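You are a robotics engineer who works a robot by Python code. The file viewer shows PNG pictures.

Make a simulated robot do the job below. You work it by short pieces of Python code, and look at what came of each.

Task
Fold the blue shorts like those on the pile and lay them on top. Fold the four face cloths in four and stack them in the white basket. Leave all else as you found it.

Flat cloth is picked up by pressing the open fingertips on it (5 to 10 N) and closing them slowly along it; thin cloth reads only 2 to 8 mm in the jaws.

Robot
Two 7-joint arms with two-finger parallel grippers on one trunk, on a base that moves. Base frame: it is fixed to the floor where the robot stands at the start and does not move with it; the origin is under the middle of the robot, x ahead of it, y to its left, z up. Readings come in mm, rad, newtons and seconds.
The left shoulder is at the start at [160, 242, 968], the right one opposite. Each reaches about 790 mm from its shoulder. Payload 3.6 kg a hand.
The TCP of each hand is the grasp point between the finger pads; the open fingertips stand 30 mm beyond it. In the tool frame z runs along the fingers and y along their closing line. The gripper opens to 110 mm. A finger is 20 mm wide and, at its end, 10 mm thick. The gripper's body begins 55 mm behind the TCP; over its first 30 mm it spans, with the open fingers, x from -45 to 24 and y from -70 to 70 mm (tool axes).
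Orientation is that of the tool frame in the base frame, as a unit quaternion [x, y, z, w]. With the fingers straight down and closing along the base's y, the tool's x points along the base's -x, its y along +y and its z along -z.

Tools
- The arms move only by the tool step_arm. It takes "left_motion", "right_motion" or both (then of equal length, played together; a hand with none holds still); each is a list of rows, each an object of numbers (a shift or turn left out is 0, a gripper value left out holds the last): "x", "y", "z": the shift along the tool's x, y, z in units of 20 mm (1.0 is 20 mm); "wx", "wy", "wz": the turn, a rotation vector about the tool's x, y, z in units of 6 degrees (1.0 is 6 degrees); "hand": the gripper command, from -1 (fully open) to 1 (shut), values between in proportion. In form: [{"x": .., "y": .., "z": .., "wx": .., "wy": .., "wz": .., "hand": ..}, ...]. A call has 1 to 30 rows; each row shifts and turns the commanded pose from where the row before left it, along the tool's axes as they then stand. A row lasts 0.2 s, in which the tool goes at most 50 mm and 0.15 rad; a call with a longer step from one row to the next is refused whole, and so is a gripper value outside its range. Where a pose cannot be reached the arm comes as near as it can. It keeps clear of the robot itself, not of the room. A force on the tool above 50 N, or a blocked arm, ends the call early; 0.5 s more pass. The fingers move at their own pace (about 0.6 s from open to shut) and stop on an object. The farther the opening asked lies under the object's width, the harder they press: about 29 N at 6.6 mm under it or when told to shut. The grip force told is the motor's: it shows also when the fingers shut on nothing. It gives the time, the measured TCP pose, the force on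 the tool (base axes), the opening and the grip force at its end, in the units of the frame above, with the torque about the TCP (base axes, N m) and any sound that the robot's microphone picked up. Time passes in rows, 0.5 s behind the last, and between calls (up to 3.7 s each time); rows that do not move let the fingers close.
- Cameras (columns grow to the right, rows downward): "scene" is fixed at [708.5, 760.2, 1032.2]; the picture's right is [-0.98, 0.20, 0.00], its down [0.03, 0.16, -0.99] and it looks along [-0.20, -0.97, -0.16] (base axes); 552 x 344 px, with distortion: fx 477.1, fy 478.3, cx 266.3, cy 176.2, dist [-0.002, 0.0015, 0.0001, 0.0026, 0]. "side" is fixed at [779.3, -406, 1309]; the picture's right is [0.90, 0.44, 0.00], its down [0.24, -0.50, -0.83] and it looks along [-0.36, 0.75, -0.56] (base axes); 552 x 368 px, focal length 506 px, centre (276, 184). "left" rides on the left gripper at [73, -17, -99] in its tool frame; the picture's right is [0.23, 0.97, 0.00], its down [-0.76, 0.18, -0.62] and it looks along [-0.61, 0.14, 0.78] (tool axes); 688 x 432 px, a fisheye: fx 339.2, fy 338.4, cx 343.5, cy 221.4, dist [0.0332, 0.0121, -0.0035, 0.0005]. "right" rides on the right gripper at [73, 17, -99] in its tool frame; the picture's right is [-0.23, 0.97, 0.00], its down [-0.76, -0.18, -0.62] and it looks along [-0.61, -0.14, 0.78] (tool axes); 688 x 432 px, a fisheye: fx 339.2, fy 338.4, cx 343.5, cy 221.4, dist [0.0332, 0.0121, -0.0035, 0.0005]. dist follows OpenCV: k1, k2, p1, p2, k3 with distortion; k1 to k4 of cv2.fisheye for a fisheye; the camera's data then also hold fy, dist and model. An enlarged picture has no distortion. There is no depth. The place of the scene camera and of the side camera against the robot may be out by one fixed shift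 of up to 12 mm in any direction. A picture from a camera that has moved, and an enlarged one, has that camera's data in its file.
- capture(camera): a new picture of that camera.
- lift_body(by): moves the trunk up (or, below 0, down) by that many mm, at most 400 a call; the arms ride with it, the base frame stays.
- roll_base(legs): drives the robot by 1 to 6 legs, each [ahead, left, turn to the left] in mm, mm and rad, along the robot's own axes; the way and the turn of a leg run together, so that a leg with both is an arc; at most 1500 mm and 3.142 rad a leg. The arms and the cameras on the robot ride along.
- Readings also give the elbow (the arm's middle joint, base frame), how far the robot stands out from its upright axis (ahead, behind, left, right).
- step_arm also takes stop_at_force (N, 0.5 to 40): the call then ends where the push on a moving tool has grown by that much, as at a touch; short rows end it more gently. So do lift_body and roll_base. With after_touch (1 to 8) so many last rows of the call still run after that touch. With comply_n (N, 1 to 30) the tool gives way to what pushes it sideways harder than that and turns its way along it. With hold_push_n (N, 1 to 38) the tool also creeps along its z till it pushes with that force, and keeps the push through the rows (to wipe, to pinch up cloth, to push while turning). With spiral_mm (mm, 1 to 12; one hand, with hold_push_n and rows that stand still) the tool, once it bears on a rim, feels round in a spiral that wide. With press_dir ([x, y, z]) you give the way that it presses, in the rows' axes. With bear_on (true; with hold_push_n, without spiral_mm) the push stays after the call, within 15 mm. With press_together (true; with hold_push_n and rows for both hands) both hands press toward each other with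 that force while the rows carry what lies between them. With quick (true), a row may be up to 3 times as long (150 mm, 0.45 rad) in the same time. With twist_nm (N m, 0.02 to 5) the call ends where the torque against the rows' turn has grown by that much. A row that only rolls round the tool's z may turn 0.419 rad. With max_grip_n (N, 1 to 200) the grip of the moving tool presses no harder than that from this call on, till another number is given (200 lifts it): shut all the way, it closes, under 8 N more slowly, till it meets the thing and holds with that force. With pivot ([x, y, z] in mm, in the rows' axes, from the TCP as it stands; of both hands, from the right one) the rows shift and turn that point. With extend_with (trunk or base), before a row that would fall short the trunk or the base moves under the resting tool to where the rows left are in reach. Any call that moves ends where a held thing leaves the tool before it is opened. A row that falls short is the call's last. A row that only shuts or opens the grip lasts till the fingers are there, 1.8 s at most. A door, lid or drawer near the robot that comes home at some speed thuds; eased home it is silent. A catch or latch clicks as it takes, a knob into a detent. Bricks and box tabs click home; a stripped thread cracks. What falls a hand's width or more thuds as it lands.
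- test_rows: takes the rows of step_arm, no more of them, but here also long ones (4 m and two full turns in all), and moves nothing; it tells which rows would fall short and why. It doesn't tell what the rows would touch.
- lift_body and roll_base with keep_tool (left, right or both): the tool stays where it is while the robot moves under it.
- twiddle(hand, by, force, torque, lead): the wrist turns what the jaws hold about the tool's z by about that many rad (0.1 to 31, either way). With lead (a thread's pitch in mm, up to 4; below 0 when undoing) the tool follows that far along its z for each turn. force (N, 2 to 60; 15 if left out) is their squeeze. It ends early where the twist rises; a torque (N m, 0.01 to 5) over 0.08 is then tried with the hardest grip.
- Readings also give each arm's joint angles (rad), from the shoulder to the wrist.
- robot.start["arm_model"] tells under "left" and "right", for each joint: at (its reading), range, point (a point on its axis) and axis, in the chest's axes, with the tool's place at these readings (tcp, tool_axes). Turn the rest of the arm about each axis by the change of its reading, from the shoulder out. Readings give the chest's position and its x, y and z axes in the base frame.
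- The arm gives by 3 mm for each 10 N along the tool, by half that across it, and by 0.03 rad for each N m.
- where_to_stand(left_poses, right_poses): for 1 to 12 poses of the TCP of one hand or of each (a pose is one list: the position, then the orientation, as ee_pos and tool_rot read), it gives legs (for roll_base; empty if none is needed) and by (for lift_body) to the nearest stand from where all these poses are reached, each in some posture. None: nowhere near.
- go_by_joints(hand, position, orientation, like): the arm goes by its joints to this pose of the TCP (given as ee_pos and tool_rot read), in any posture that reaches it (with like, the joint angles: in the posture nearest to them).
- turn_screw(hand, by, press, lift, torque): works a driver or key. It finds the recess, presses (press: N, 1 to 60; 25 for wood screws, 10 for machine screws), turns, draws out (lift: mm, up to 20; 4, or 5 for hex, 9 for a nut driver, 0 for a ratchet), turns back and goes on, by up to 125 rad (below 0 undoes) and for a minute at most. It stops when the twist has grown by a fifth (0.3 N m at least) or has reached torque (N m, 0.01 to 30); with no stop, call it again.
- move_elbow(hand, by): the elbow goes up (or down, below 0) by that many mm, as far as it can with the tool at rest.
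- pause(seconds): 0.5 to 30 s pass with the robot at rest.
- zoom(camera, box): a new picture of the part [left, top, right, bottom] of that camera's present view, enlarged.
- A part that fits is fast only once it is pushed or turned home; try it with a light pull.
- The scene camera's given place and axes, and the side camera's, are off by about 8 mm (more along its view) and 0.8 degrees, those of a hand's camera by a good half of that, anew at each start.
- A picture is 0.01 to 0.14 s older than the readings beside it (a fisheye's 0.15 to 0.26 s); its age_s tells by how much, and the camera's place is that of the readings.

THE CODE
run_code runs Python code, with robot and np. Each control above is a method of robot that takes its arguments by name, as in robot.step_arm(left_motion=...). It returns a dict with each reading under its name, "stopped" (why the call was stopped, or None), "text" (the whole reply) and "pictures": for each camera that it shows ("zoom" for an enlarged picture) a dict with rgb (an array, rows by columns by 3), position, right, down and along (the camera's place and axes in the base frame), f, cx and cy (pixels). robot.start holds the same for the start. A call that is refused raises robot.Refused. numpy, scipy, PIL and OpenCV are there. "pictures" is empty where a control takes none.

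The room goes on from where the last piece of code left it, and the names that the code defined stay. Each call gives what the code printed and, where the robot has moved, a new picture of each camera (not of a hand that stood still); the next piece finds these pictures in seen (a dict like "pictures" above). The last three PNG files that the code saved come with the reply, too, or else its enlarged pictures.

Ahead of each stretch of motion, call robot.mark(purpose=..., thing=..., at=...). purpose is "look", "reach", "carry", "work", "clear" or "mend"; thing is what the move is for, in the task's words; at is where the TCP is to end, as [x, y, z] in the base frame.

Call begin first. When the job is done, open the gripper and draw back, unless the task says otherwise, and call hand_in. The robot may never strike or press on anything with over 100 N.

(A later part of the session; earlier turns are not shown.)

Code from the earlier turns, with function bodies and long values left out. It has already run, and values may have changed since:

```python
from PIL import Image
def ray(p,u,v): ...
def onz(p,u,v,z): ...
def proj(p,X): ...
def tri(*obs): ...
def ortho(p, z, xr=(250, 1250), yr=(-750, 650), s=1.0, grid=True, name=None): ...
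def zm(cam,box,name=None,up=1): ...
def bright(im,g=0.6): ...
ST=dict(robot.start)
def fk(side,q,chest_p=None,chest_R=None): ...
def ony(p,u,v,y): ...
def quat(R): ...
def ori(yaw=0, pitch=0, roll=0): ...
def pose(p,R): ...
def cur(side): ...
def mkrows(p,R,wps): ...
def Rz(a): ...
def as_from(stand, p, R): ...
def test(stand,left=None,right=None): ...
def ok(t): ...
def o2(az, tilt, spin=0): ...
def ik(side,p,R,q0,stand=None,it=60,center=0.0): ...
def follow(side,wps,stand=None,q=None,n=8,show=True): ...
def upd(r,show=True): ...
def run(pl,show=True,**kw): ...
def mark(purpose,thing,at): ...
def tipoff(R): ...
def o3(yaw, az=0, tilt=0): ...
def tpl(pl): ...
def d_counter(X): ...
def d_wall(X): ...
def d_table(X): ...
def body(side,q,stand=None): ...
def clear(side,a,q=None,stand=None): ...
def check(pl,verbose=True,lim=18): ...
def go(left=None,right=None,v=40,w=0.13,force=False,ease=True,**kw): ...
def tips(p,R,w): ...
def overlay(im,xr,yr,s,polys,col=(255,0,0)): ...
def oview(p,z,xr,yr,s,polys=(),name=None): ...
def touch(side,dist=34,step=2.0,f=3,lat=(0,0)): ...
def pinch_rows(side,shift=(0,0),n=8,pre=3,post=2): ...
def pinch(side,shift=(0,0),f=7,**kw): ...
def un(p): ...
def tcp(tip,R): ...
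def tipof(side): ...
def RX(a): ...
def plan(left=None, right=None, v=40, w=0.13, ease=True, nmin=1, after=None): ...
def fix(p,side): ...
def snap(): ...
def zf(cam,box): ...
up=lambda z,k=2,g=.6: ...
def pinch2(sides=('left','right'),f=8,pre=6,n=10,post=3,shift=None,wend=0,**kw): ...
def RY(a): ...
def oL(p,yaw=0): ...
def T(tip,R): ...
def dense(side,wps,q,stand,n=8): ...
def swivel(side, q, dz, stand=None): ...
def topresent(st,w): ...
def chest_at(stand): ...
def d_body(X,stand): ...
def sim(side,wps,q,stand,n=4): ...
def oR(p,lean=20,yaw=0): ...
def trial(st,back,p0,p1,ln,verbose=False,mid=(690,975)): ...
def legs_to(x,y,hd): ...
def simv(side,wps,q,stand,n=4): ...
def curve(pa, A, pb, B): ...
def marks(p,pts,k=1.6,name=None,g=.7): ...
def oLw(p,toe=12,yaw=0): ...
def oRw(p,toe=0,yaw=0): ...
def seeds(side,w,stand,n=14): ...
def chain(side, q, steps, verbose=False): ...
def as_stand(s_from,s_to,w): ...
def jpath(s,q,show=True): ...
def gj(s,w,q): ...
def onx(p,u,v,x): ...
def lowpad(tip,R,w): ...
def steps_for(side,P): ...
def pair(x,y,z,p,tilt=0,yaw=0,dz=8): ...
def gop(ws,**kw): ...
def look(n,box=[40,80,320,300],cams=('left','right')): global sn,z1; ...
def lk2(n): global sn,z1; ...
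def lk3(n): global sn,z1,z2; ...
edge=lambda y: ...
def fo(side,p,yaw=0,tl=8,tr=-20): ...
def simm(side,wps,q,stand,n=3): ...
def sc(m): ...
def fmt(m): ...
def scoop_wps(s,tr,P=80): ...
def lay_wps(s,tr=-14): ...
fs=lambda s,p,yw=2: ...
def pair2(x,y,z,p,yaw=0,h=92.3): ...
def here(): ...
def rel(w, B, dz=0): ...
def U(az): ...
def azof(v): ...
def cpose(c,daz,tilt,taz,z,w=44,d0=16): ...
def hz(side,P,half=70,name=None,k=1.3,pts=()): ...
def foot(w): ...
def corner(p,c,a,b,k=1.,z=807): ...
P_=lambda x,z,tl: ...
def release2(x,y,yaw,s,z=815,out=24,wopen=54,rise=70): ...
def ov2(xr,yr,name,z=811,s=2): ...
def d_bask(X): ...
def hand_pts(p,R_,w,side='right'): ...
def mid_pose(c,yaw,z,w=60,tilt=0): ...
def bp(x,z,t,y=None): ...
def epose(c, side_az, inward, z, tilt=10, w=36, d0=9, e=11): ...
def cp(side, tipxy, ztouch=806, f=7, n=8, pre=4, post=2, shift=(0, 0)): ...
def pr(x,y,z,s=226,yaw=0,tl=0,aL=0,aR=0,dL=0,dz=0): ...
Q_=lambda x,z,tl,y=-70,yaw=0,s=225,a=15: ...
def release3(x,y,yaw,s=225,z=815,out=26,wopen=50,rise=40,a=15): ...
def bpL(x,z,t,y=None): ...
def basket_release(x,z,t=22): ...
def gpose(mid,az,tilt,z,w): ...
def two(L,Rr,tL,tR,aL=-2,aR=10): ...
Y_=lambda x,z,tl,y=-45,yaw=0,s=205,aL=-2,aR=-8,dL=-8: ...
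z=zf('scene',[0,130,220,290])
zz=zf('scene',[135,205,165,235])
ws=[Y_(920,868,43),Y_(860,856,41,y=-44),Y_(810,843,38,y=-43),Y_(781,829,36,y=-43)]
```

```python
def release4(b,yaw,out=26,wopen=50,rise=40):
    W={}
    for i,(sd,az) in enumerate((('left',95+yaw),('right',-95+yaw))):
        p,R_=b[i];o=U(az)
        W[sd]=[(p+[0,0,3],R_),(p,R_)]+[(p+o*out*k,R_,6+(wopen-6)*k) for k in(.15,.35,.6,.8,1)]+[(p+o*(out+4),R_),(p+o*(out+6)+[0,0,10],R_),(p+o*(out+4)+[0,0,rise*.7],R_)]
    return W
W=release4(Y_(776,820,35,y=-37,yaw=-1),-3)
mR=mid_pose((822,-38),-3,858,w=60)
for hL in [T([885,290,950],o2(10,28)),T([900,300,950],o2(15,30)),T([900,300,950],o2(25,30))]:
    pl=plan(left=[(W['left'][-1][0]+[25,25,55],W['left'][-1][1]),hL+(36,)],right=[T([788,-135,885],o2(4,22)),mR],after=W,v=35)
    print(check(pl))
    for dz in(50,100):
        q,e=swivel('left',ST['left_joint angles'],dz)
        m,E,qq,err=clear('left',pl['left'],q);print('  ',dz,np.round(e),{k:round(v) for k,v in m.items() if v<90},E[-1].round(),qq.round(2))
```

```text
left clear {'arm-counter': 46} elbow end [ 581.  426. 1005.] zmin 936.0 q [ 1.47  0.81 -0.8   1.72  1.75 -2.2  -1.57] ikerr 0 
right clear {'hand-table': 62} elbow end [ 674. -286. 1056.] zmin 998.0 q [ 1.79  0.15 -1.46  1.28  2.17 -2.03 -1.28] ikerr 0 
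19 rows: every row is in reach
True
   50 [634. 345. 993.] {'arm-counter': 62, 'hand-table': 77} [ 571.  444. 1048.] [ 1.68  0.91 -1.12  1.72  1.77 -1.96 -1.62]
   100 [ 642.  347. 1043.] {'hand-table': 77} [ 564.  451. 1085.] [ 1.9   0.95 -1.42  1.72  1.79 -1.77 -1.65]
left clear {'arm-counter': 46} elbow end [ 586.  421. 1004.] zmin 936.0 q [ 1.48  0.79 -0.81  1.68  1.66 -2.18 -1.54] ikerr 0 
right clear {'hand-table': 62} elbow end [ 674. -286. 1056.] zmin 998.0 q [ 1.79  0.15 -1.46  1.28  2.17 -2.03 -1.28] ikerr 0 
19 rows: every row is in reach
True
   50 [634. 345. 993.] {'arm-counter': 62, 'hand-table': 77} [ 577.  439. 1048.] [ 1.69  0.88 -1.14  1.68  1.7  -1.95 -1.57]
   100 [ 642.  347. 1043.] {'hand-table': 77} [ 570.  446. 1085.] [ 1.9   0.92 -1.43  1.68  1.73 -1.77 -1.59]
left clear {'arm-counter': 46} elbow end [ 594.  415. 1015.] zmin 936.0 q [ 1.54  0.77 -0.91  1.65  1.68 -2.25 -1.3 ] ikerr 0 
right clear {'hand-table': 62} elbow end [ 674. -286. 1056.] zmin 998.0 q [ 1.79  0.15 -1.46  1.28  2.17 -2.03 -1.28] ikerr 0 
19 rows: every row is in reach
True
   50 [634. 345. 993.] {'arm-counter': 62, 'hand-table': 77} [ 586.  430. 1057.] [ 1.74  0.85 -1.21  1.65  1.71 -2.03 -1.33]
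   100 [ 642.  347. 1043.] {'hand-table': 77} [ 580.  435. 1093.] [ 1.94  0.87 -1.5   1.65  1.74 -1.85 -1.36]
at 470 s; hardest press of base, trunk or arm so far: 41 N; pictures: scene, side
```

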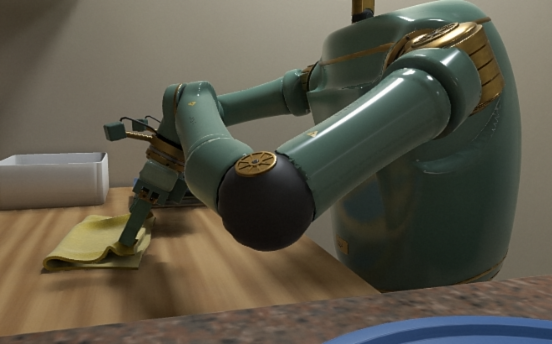

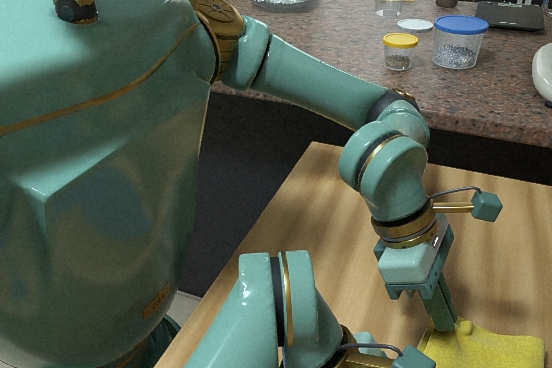

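```python
hL=T([915,315,950],o2(20,32))
pl=plan(left=[(W['left'][-1][0]+[28,25,55],W['left'][-1][1]),hL+(36,)],right=[T([788,-135,885],o2(4,22)),mR],after=W,v=35)
assert check(pl,lim=35)
mark('clear','yellow face cloth',W['right'][-1][0])
run({s:pl[s][:10] for s in pl},show=False)
mark('reach','yellow face cloth',mR[0])
run({s:pl[s][10:] for s in pl})
sn=snap()
Image.fromarray(up(zf('scene',[20,170,200,300]),2,.75)).save('b.png')
oview(sn['right'],812,(700,980),(-240,160),2,name='a.png',polys=[np.array(f) for f in tips(*cur('right'),60)])
Image.fromarray(up(sn['left'],1.6,.7)).save('c.png')
```

```text
left clear {'arm-counter': 46} elbow end [ 590.  417. 1005.] zmin 936.0 q [ 1.48  0.77 -0.83  1.62  1.58 -2.15 -1.52] ikerr 0 
right clear {'hand-table': 62} elbow end [ 674. -286. 1056.] zmin 998.0 q [ 1.79  0.15 -1.46  1.28  2.17 -2.04 -1.28] ikerr 0 
20 rows: every row is in reach
left [902.5 309.6 973.3] F [-0.9, 0.3, -1.0] w 36.1 g 0.1 elb [ 590.  418. 1007.] q [ 1.5   0.78 -0.84  1.62  1.58 -2.14 -1.51]
right [822.  -37.4 888.2] F [-0.4, 0.3, 0.4] w 59.9 g 0.0 elb [ 674. -286. 1056.] q [ 1.79  0.15 -1.46  1.29  2.17 -2.03 -1.27]
base [249.0, -29.0, 0.003] chest [342.1, -27.6, 1073.8] t 475.4
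  > left joints allow a turn about the tool's z of: [1.396, -4.538]
  > right joints allow a turn about the tool's z of: [4.887, -2.094]
  > hardest press of base, trunk or arm so far: 41 N
  > stops so far: 1
at 475 s; hardest press of base, trunk or arm so far: 41 N; pictures: scene, right, left, side, b.png, a.png, c.png
```

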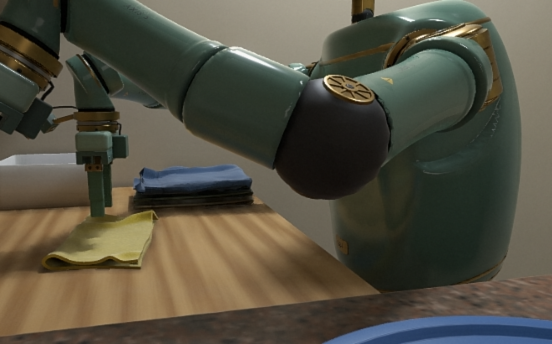

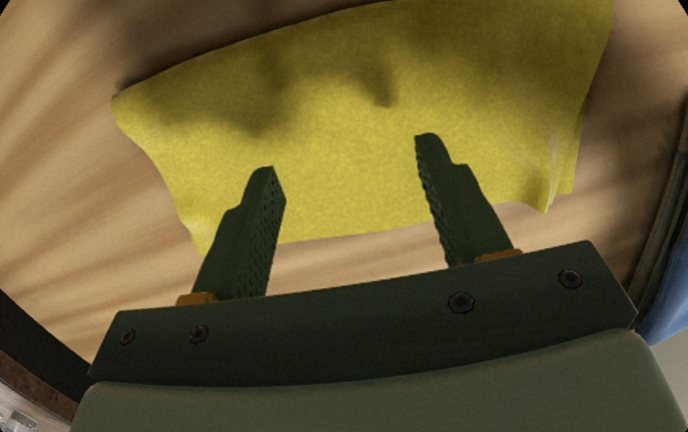

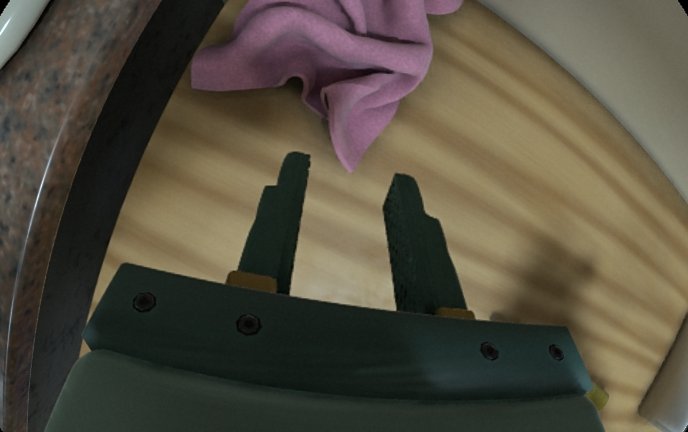

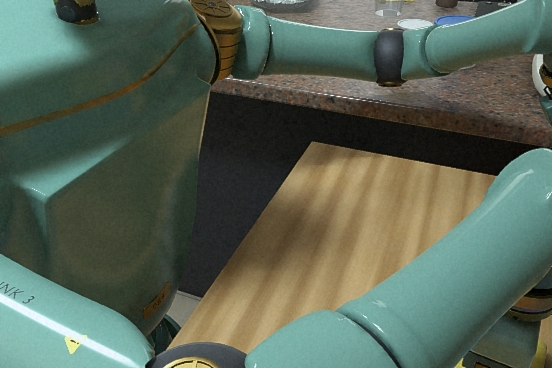

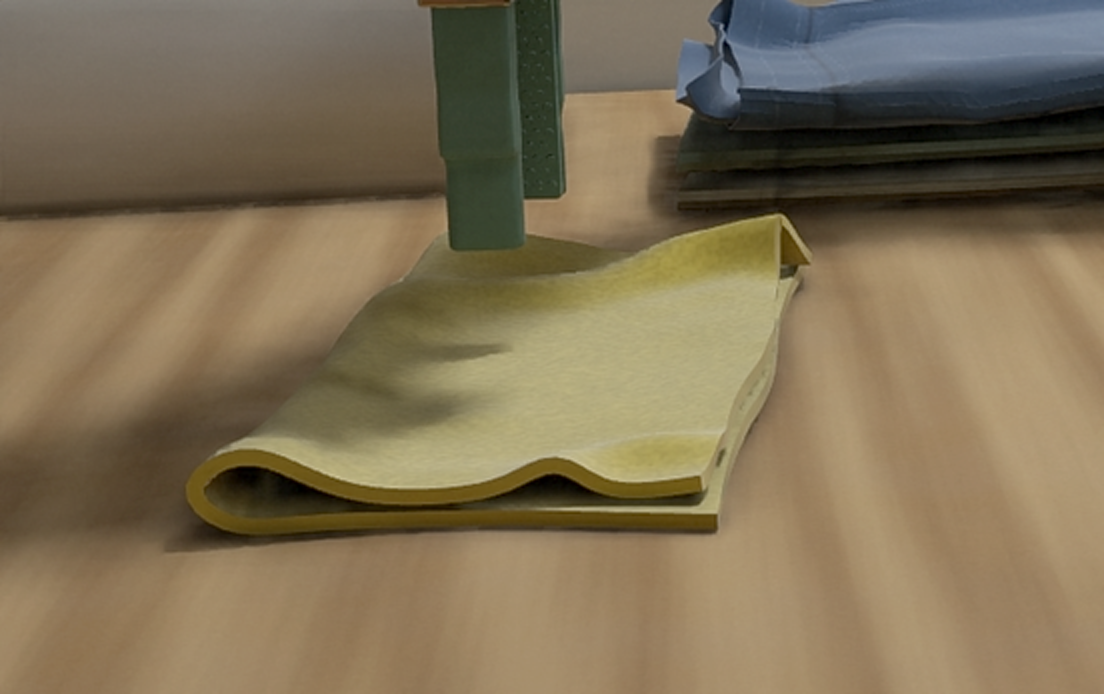

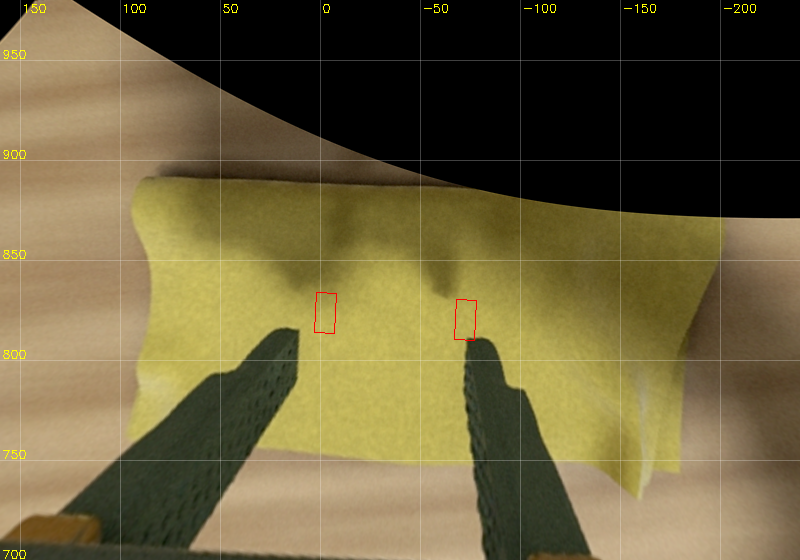

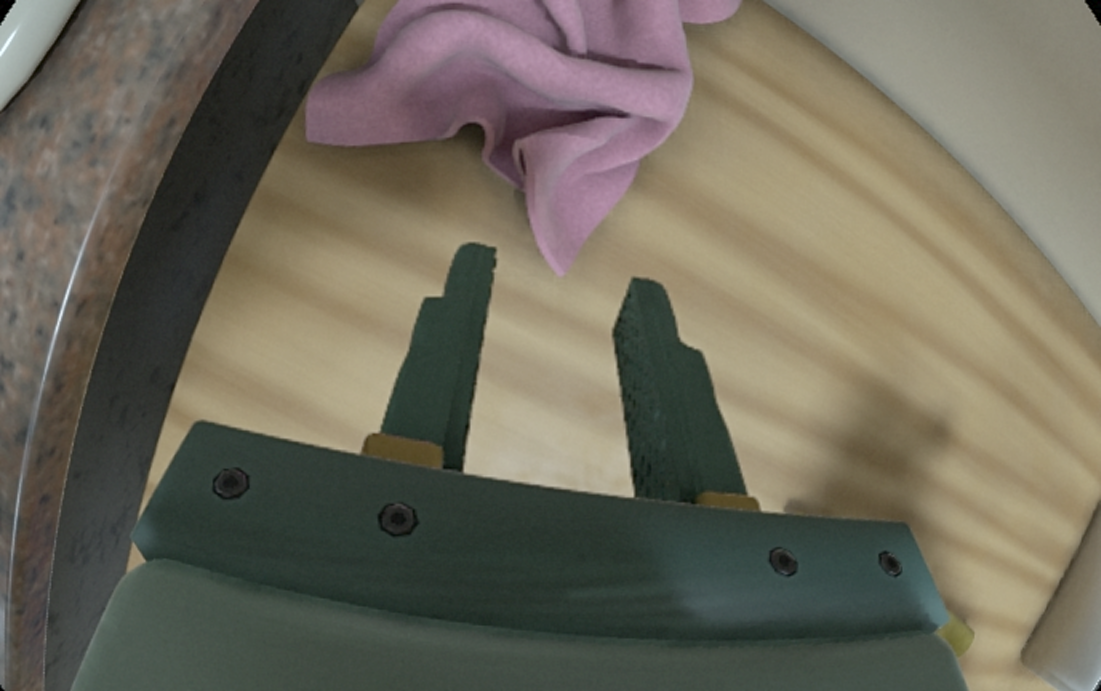

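```python
mark('reach','yellow face cloth',[819,-46,839])
cp('right',(819,-46),ztouch=810,f=8)
print(ST['right_width'])
if 7<ST['right_width']<14:
    ws=[T([819,-46,880],o2(-3,0)),T([824,-50,975],o2(-7,0))]
    mark('work','yellow face cloth',ws[-1][0]);go(right=ws,v=28)
Image.fromarray(up(zf('scene',[0,100,240,290]),2,.75)).save('b.png')
```

```text
left [901.6 309.6 974.1] F [-0.8, 0.6, -0.8] w 36.1 g 0.0 elb [ 589.  418. 1007.] q [ 1.5   0.78 -0.84  1.62  1.58 -2.14 -1.51]
right [819.1 -46.5 840.7] F [-1.4, -0.4, 7.1] w 9.5 g 29.4 elb [ 670. -296. 1024.] q [ 1.69  0.18 -1.46  1.32  2.05 -1.96 -1.32]
base [249.0, -29.0, 0.003] chest [341.4, -27.7, 1073.8] t 480.6
  > right joints allow a turn about the tool's z of: [4.887, -1.92]
  > hardest press of base, trunk or arm so far: 41 N
  > stops so far: 1
tip at [819.2 -46.3 810.7]
9.5
right clear {} elbow end [ 667. -286. 1132.] zmin 1033.0 q [ 2.03  0.15 -1.46  1.21  2.48 -2.2  -1.16] ikerr 0 
7 rows: every row is in reach
left [902.3 309.7 973.5] F [-0.8, 0.2, -1.0] w 36.1 g 0.0 elb [ 589.  418. 1007.] q [ 1.5   0.78 -0.84  1.62  1.58 -2.14 -1.51]
right [824.4 -49.  997.6] F [-0.3, 0.0, -0.1] w 9.0 g 29.4 elb [ 668. -285. 1130.] q [ 2.03  0.14 -1.46  1.21  2.48 -2.21 -1.15]
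base [249.0, -29.0, 0.003] chest [342.1, -27.7, 1073.7] t 482.5
  > right joints allow a turn about the tool's z of: [4.538, -2.269]
  > hardest press of base, trunk or arm so far: 41 N
  > stops so far: 1
at 483 s; hardest press of base, trunk or arm so far: 41 N; pictures: scene, right, side, b.png
```

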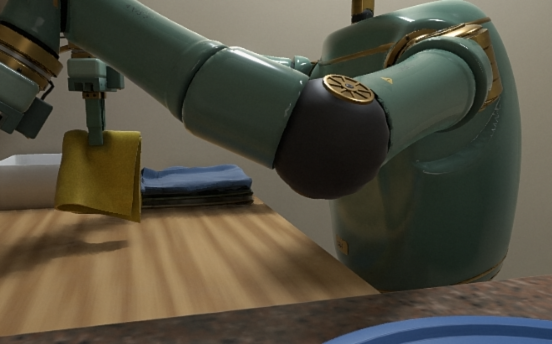

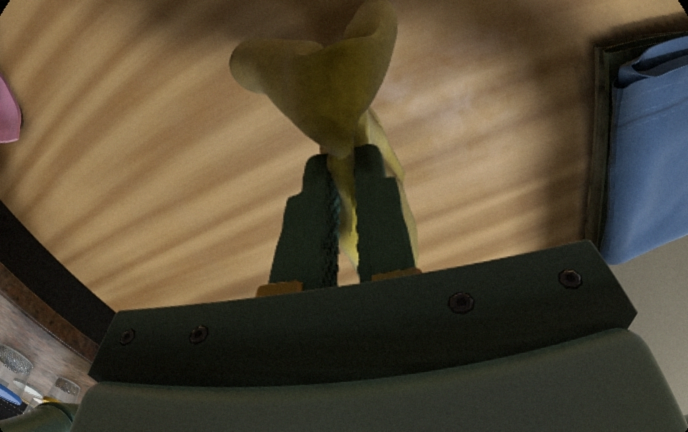

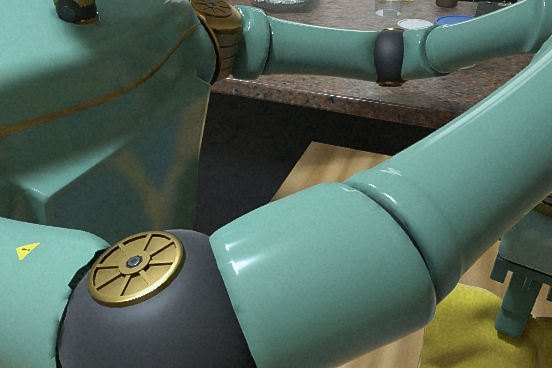

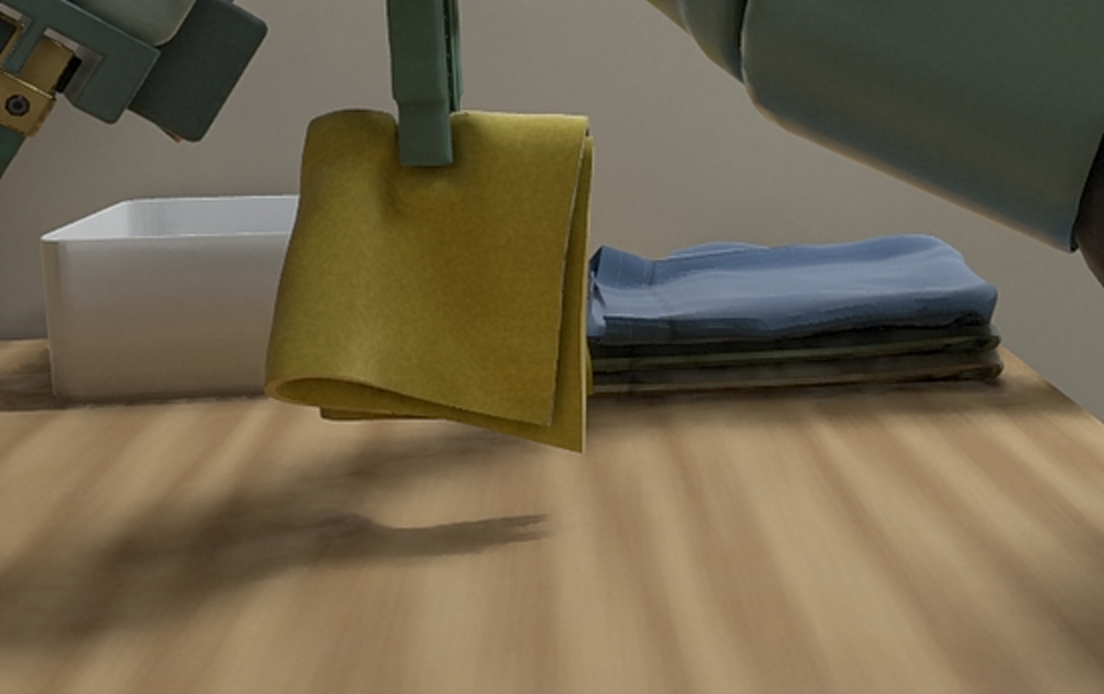

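```python
ws=[T([872,-165,1042],RY(-12)@o2(-38,0)),T([985,-400,1056],RY(-32)@o2(-82,0)),bp(1034,1035,40),bp(1052,1008,44)]
mark('carry','yellow face cloth',ws[-1][0]);go(right=ws,v=38)
sn=snap()
z=zf('scene',[0,80,160,220]);Image.fromarray(up(z,2,.75)).save('b.png')
Image.fromarray(up(sn['right'],1.6,.7)).save('c.png')
```

```text
right clear {'hand-wall': 26} elbow end [ 621. -442. 1095.] zmin 1095.0 q [ 1.91  0.68 -1.29  0.73  1.72 -1.25 -1.25] ikerr 0 
16 rows: every row is in reach
left [902.3 309.6 973.6] F [-1.1, 0.4, -1.1] w 36.1 g 0.1 elb [ 589.  418. 1007.] q [ 1.49  0.78 -0.84  1.62  1.58 -2.14 -1.52]
right [1032.7 -451.2 1027.3] F [0.0, 0.3, 0.1] w 8.7 g 28.4 elb [ 619. -445. 1095.] q [ 1.91  0.69 -1.28  0.76  1.72 -1.25 -1.23]
base [249.0, -29.0, 0.003] chest [341.9, -27.8, 1074.2] t 487.3
  > right joints allow a turn about the tool's z of: [4.189, -1.745]
  > hardest press of base, trunk or arm so far: 41 N
  > stops so far: 1
at 488 s; hardest press of base, trunk or arm so far: 41 N; pictures: scene, right, side, b.png, c.png
```

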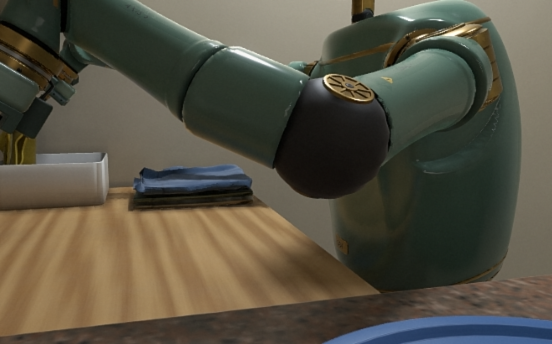

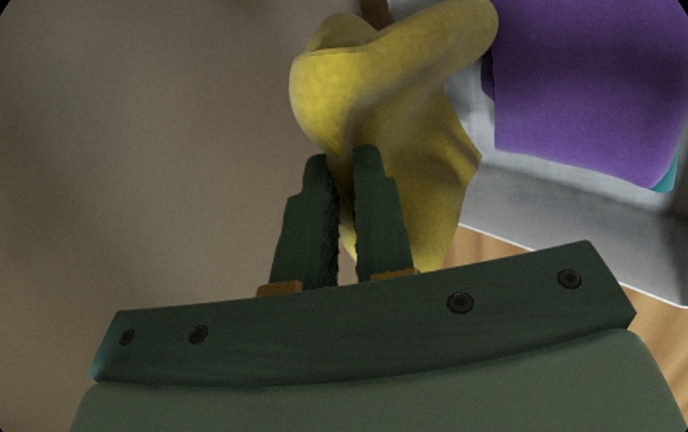

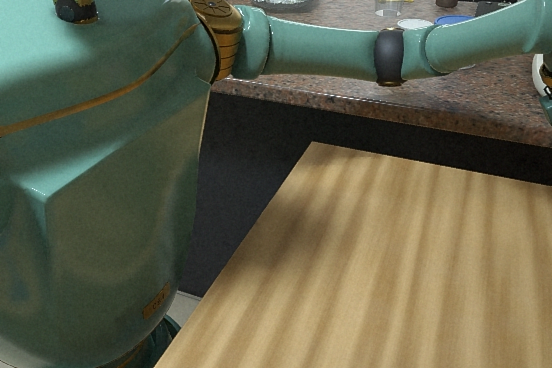

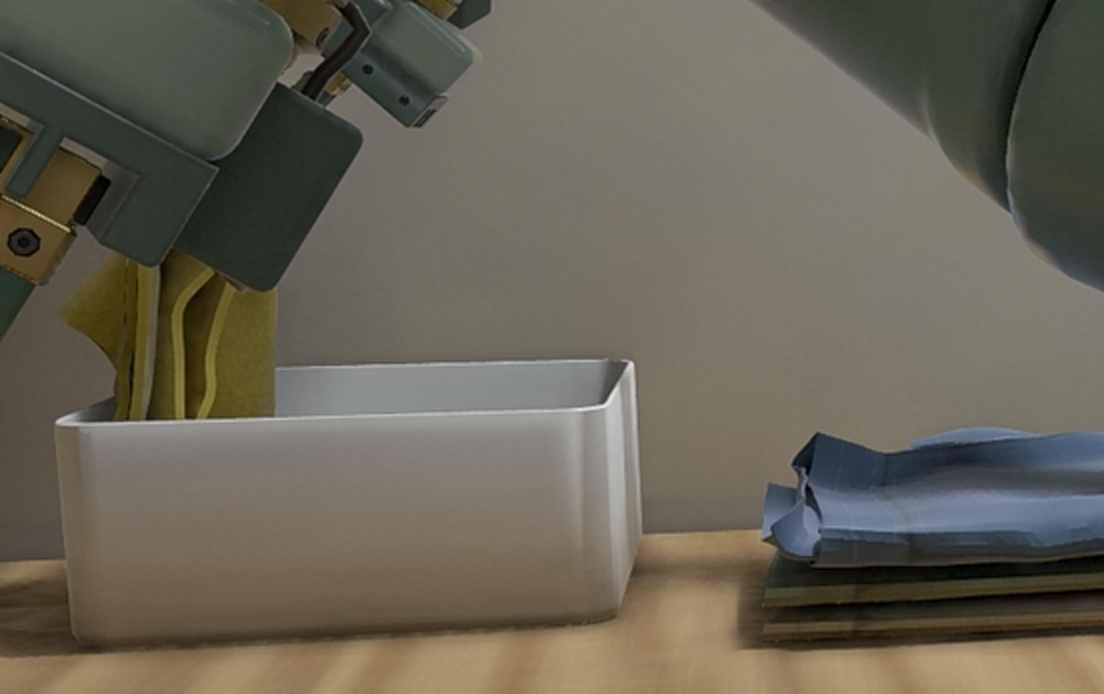

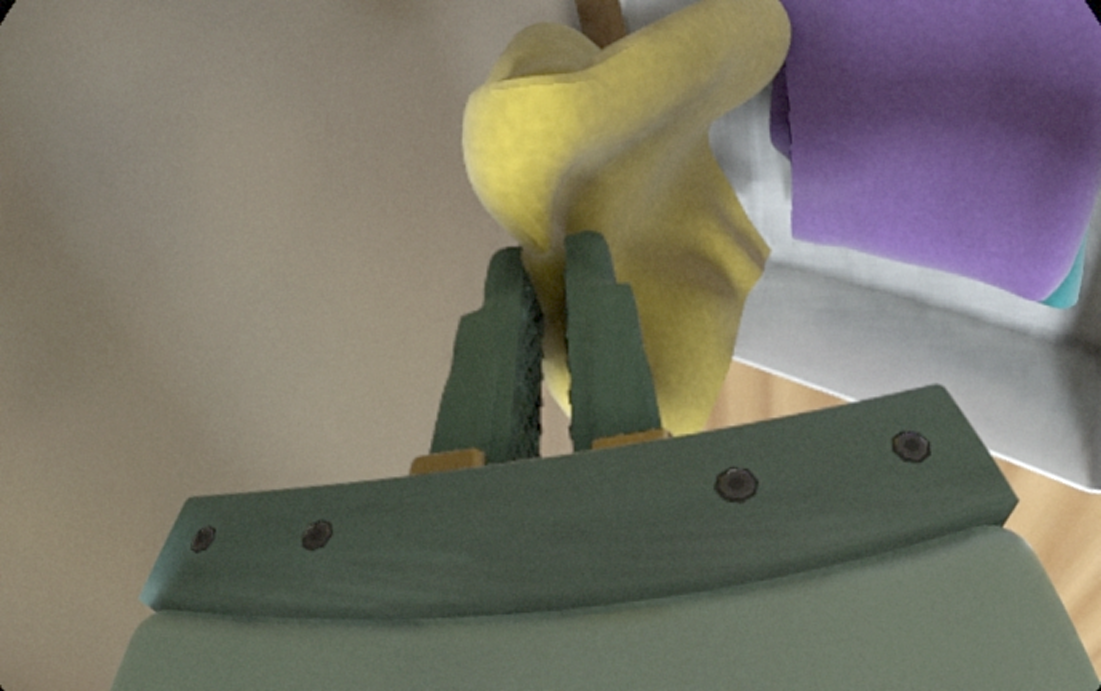

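```python
p=sn['right']
for nm,uv,zs in [('y tube end',(498,20),(885,900)),('y notch',(443,85),(885,900)),('y +y corner',(481,157),(885,900)),('purple far',(493,60),(850,865)),('purple far +y',(495,148),(850,865,875))]:
    print(nm,[onz(p,*uv,zz).round() for zz in zs])
for uv in [(118,415),(150,415),(180,415),(203,415)]: print(ony(z,uv[0]/2,uv[1]/2,-385).round())
print(ony(z,275/2,400/2,-505).round())
```

```text
y tube end [array([1035., -496.,  885.]), array([1029., -498.,  900.])]
y notch [array([1076., -447.,  885.]), array([1067., -454.,  900.])]
y +y corner [array([1045., -397.,  885.]), array([1039., -407.,  900.])]
purple far [array([1052., -460.,  850.]), array([1046., -464.,  865.])]
purple far +y [array([1048., -386.,  850.]), array([1042., -395.,  865.]), array([1039., -401.,  875.])]
[1073. -385.  888.]
[1060. -385.  888.]
[1047. -385.  887.]
[1038. -385.  887.]
[1038. -505.  878.]
at 488 s; hardest press of base, trunk or arm so far: 41 N; pictures: none, as the robot has not moved
```

```python
ws=[bp(1056,990,45),bp(1052,975,45),bp(1021,965,43),bp(989,950,40),bp(967,932,35),bp(954,914,29),bp(946,899,22)]
mark('carry','yellow face cloth',ws[-1][0]);go(right=ws,v=18,w=0.1)
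sn=snap()
Image.fromarray(up(sn['right'],1.6,.7)).save('c.png')
z=zf('scene',[0,110,130,220]);Image.fromarray(up(z,2,.75)).save('b.png')
oview(sn['right'],870,(860,1140),(-600,-320),3,name='a.png')
```

```text
right clear {'arm-wall': 39, 'hand-wall': 26, 'hand-basket': 56} elbow end [ 579. -494. 1068.] zmin 1066.0 q [ 1.81  0.89 -1.41  1.11  1.89 -1.56 -0.95] ikerr 0 
11 rows: every row is in reach
left [902.2 309.6 973.6] F [-0.6, 0.4, -1.1] w 36.1 g 0.0 elb [ 589.  418. 1007.] q [ 1.5   0.78 -0.84  1.62  1.58 -2.14 -1.51]
right [ 935.7 -457.8  922.8] F [-0.2, 0.4, 0.2] w 8.7 g 28.1 elb [ 577. -496. 1067.] q [ 1.82  0.9  -1.41  1.13  1.89 -1.56 -0.96]
base [249.0, -29.0, 0.003] chest [342.0, -27.8, 1073.7] t 491.5
  > right joints allow a turn about the tool's z of: [4.014, -2.094]
  > hardest press of base, trunk or arm so far: 41 N
  > stops so far: 1
at 491 s; hardest press of base, trunk or arm so far: 41 N; pictures: scene, right, side, c.png, b.png, a.png
```

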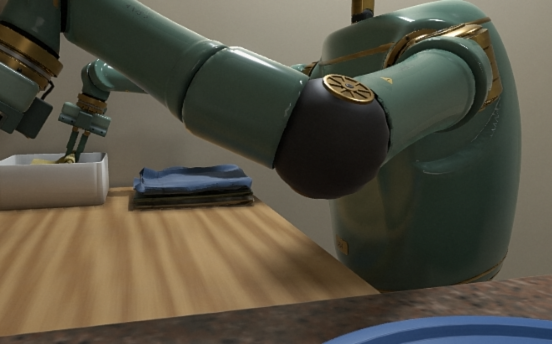

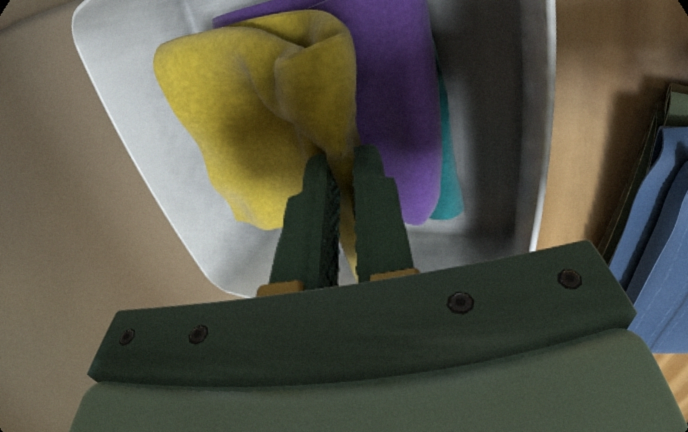

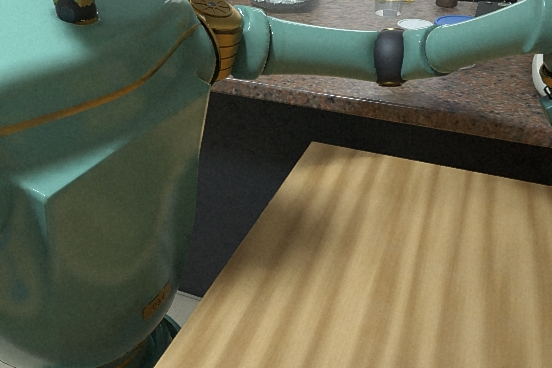

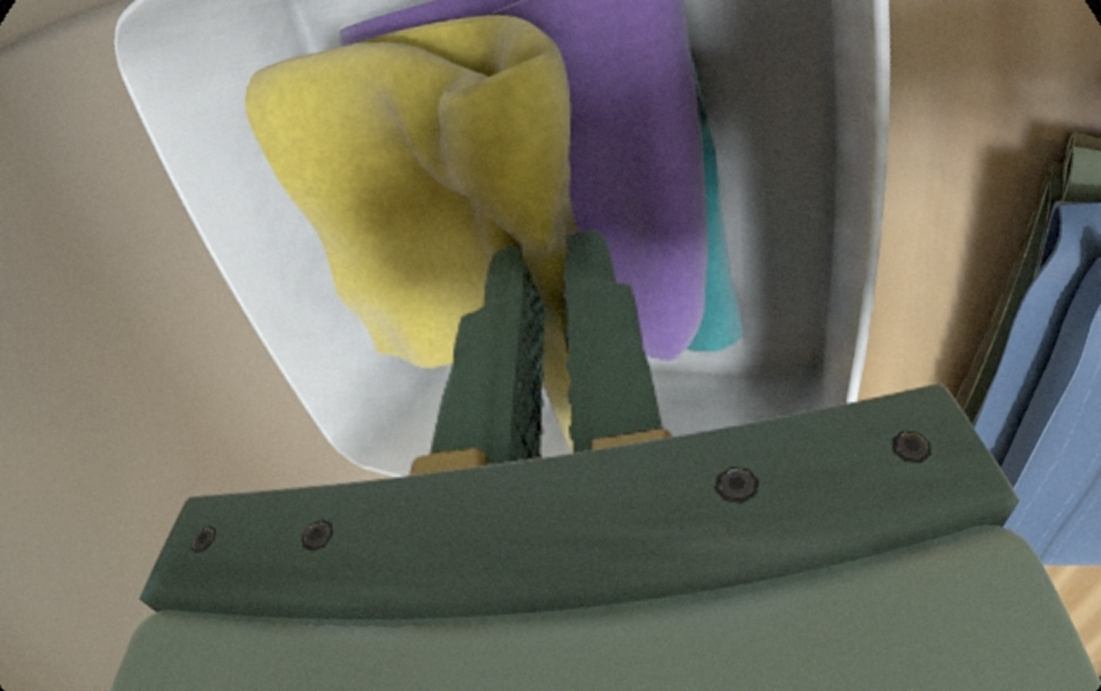

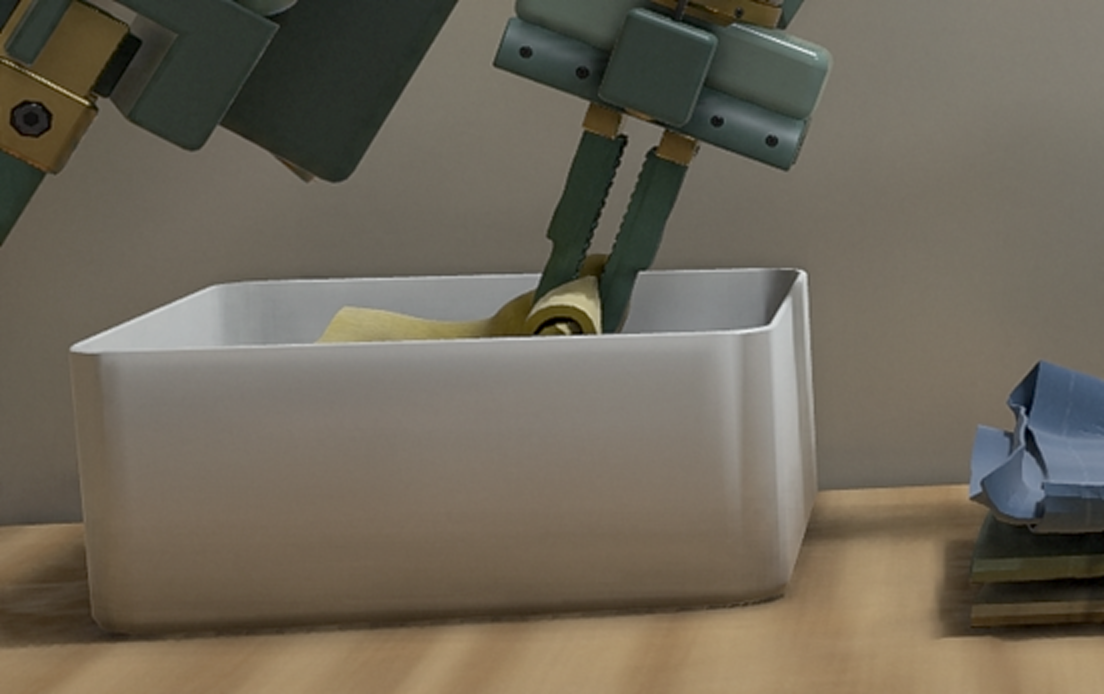

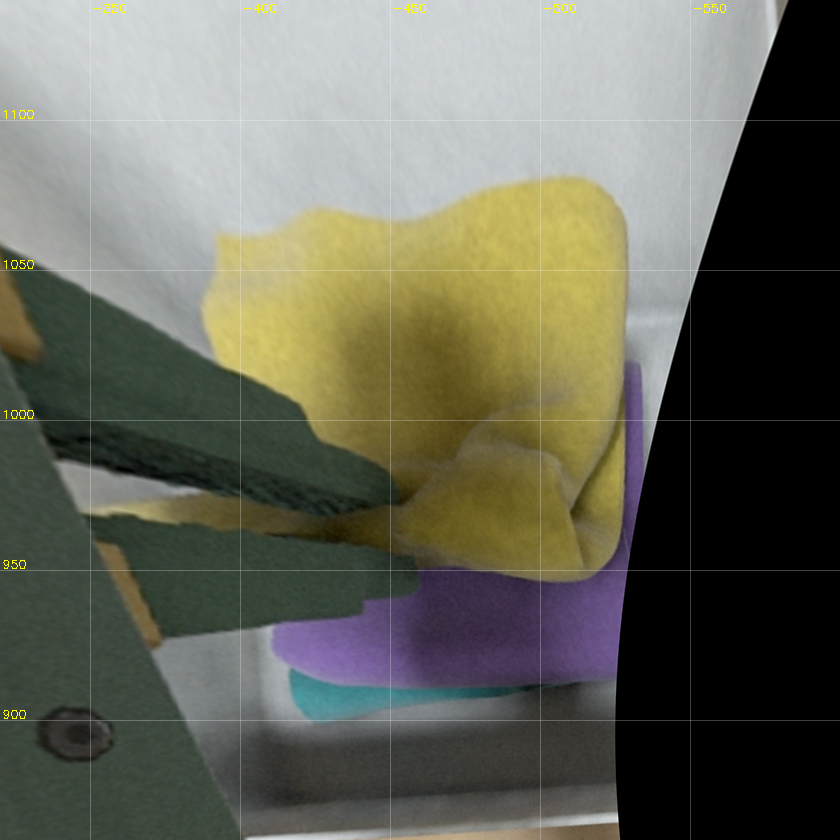

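```python
basket_release(944,896)
sn=snap()
Image.fromarray(up(sn['right'],1.6,.7)).save('c.png')
oview(sn['right'],875,(860,1140),(-600,-320),3,name='a.png')
Image.fromarray(up(zf('scene',[0,110,130,220]),2,.75)).save('b.png')
```

```text
right clear {'arm-wall': 46, 'hand-wall': 27, 'hand-basket': 55} elbow end [ 580. -491. 1105.] zmin 1066.0 q [ 1.98  0.88 -1.38  1.09  1.97 -1.72 -0.9 ] ikerr 0 
9 rows: every row is in reach
left [902.3 309.6 973.5] F [-0.9, 0.2, -1.1] w 36.1 g 0.0 elb [ 589.  418. 1007.] q [ 1.49  0.78 -0.84  1.62  1.58 -2.14 -1.52]
right [ 938.5 -456.8 1020.2] F [0.2, 0.4, 0.2] w 37.5 g 0.2 elb [ 580. -490. 1107.] q [ 1.99  0.88 -1.39  1.08  1.98 -1.72 -0.91]
base [249.0, -29.0, 0.003] chest [341.8, -27.8, 1074.1] t 493.7
  > right joints allow a turn about the tool's z of: [4.014, -2.094]
  > hardest press of base, trunk or arm so far: 41 N
  > stops so far: 1
at 494 s; hardest press of base, trunk or arm so far: 41 N; pictures: scene, right, side, c.png, a.png, b.png
```

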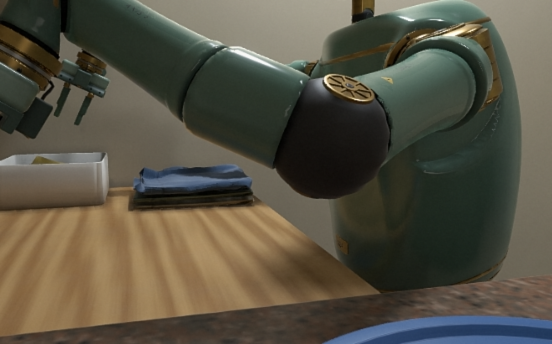

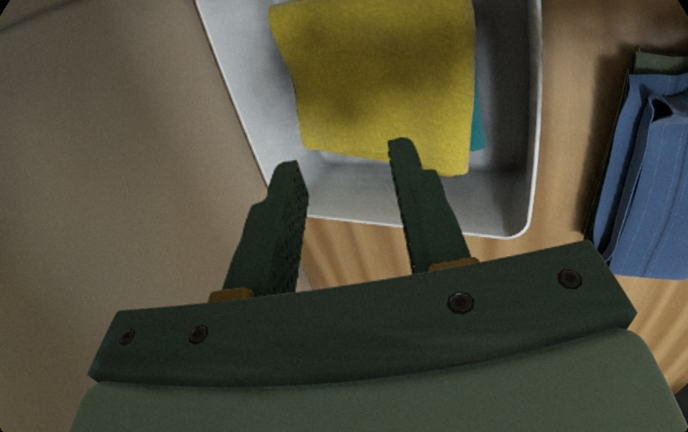

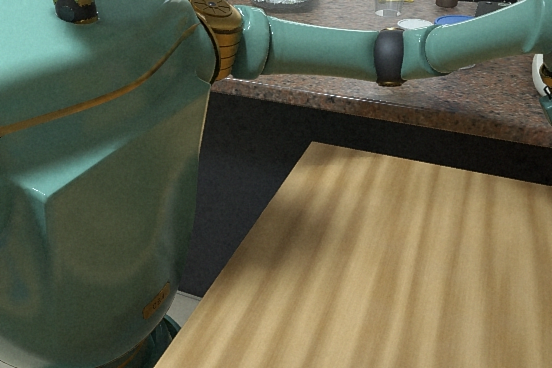

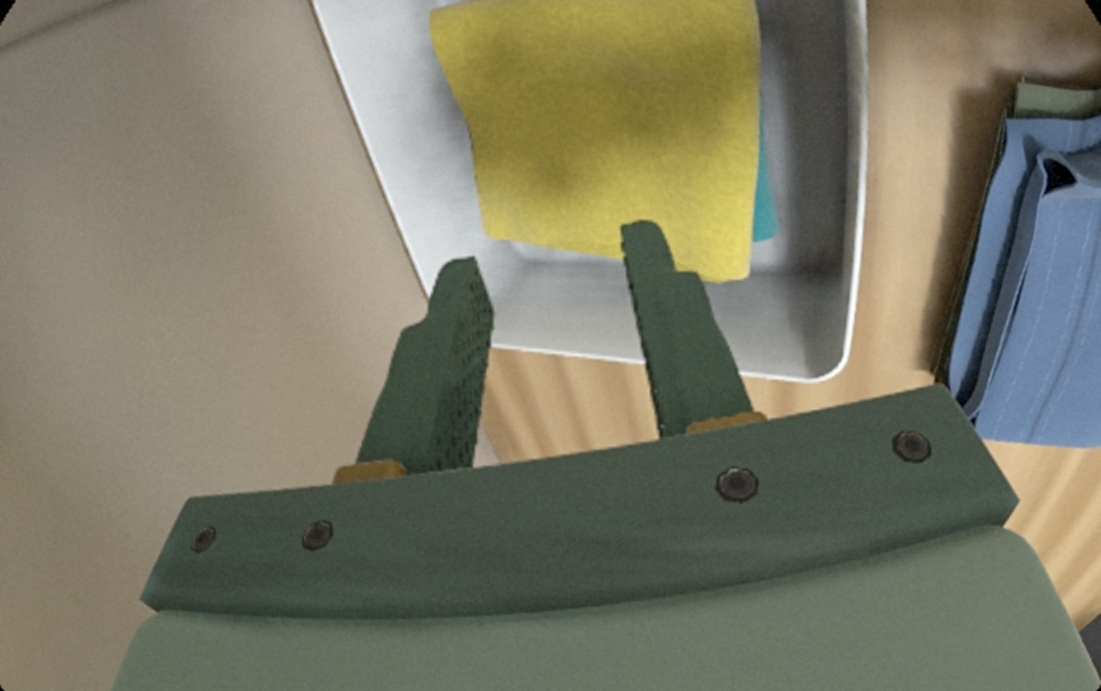

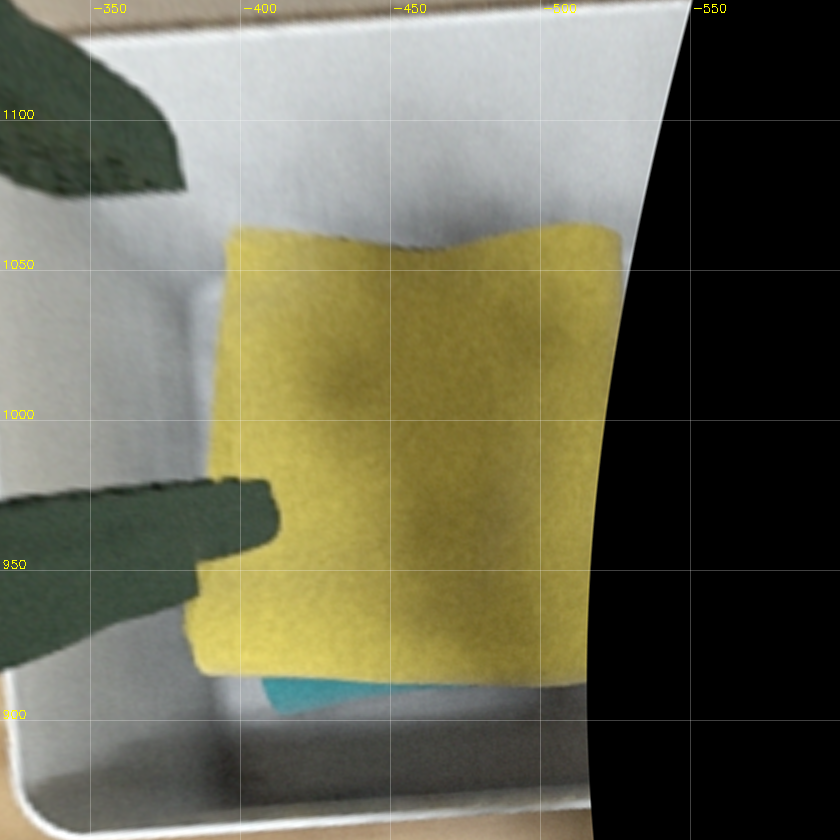

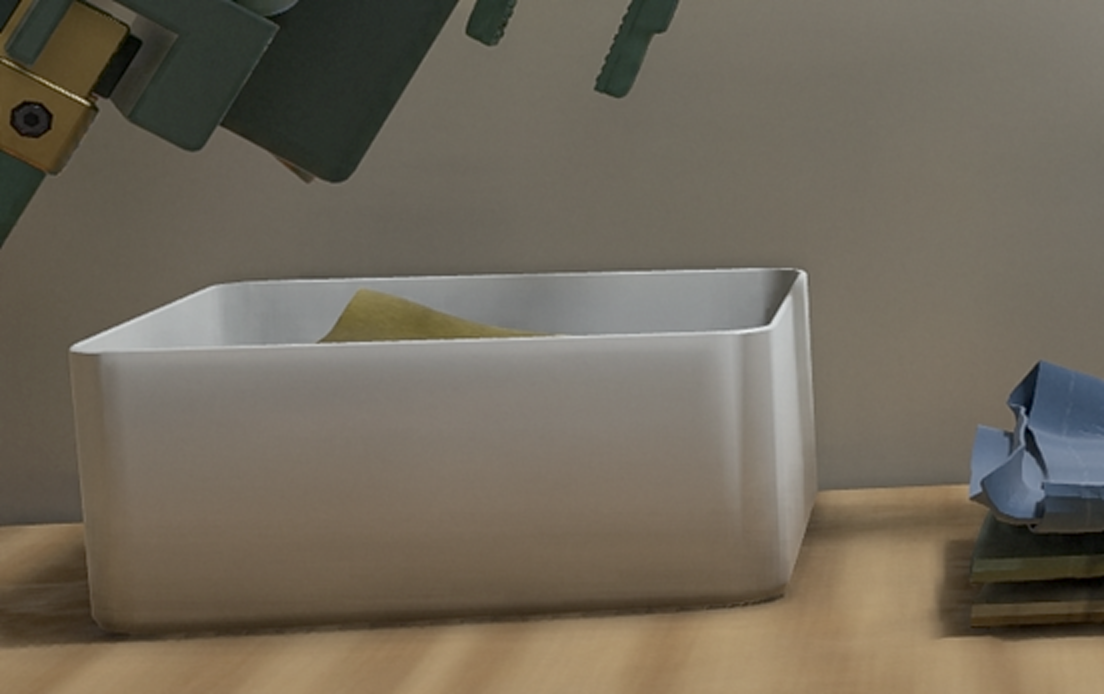

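```python
z=zf('scene',[0,110,130,220]);print(ony(z,360/2,290/2,-515).round(),ony(z,540/2,333/2,-510).round())
z1=zf('left',[170,0,480,190]);Image.fromarray(up(z1,1.6,.7)).save('a.png')
z2=zf('left',[280,50,420,185]);Image.fromarray(up(z2,1.5,.7)).save('b.png')
oview(sn['left'],810,(880,1140),(200,520),3,name='c.png');
```

```text
[1036. -515.  889.] [ 969. -510.  871.]
at 494 s; hardest press of base, trunk or arm so far: 41 N; pictures: a.png, b.png, c.png
```

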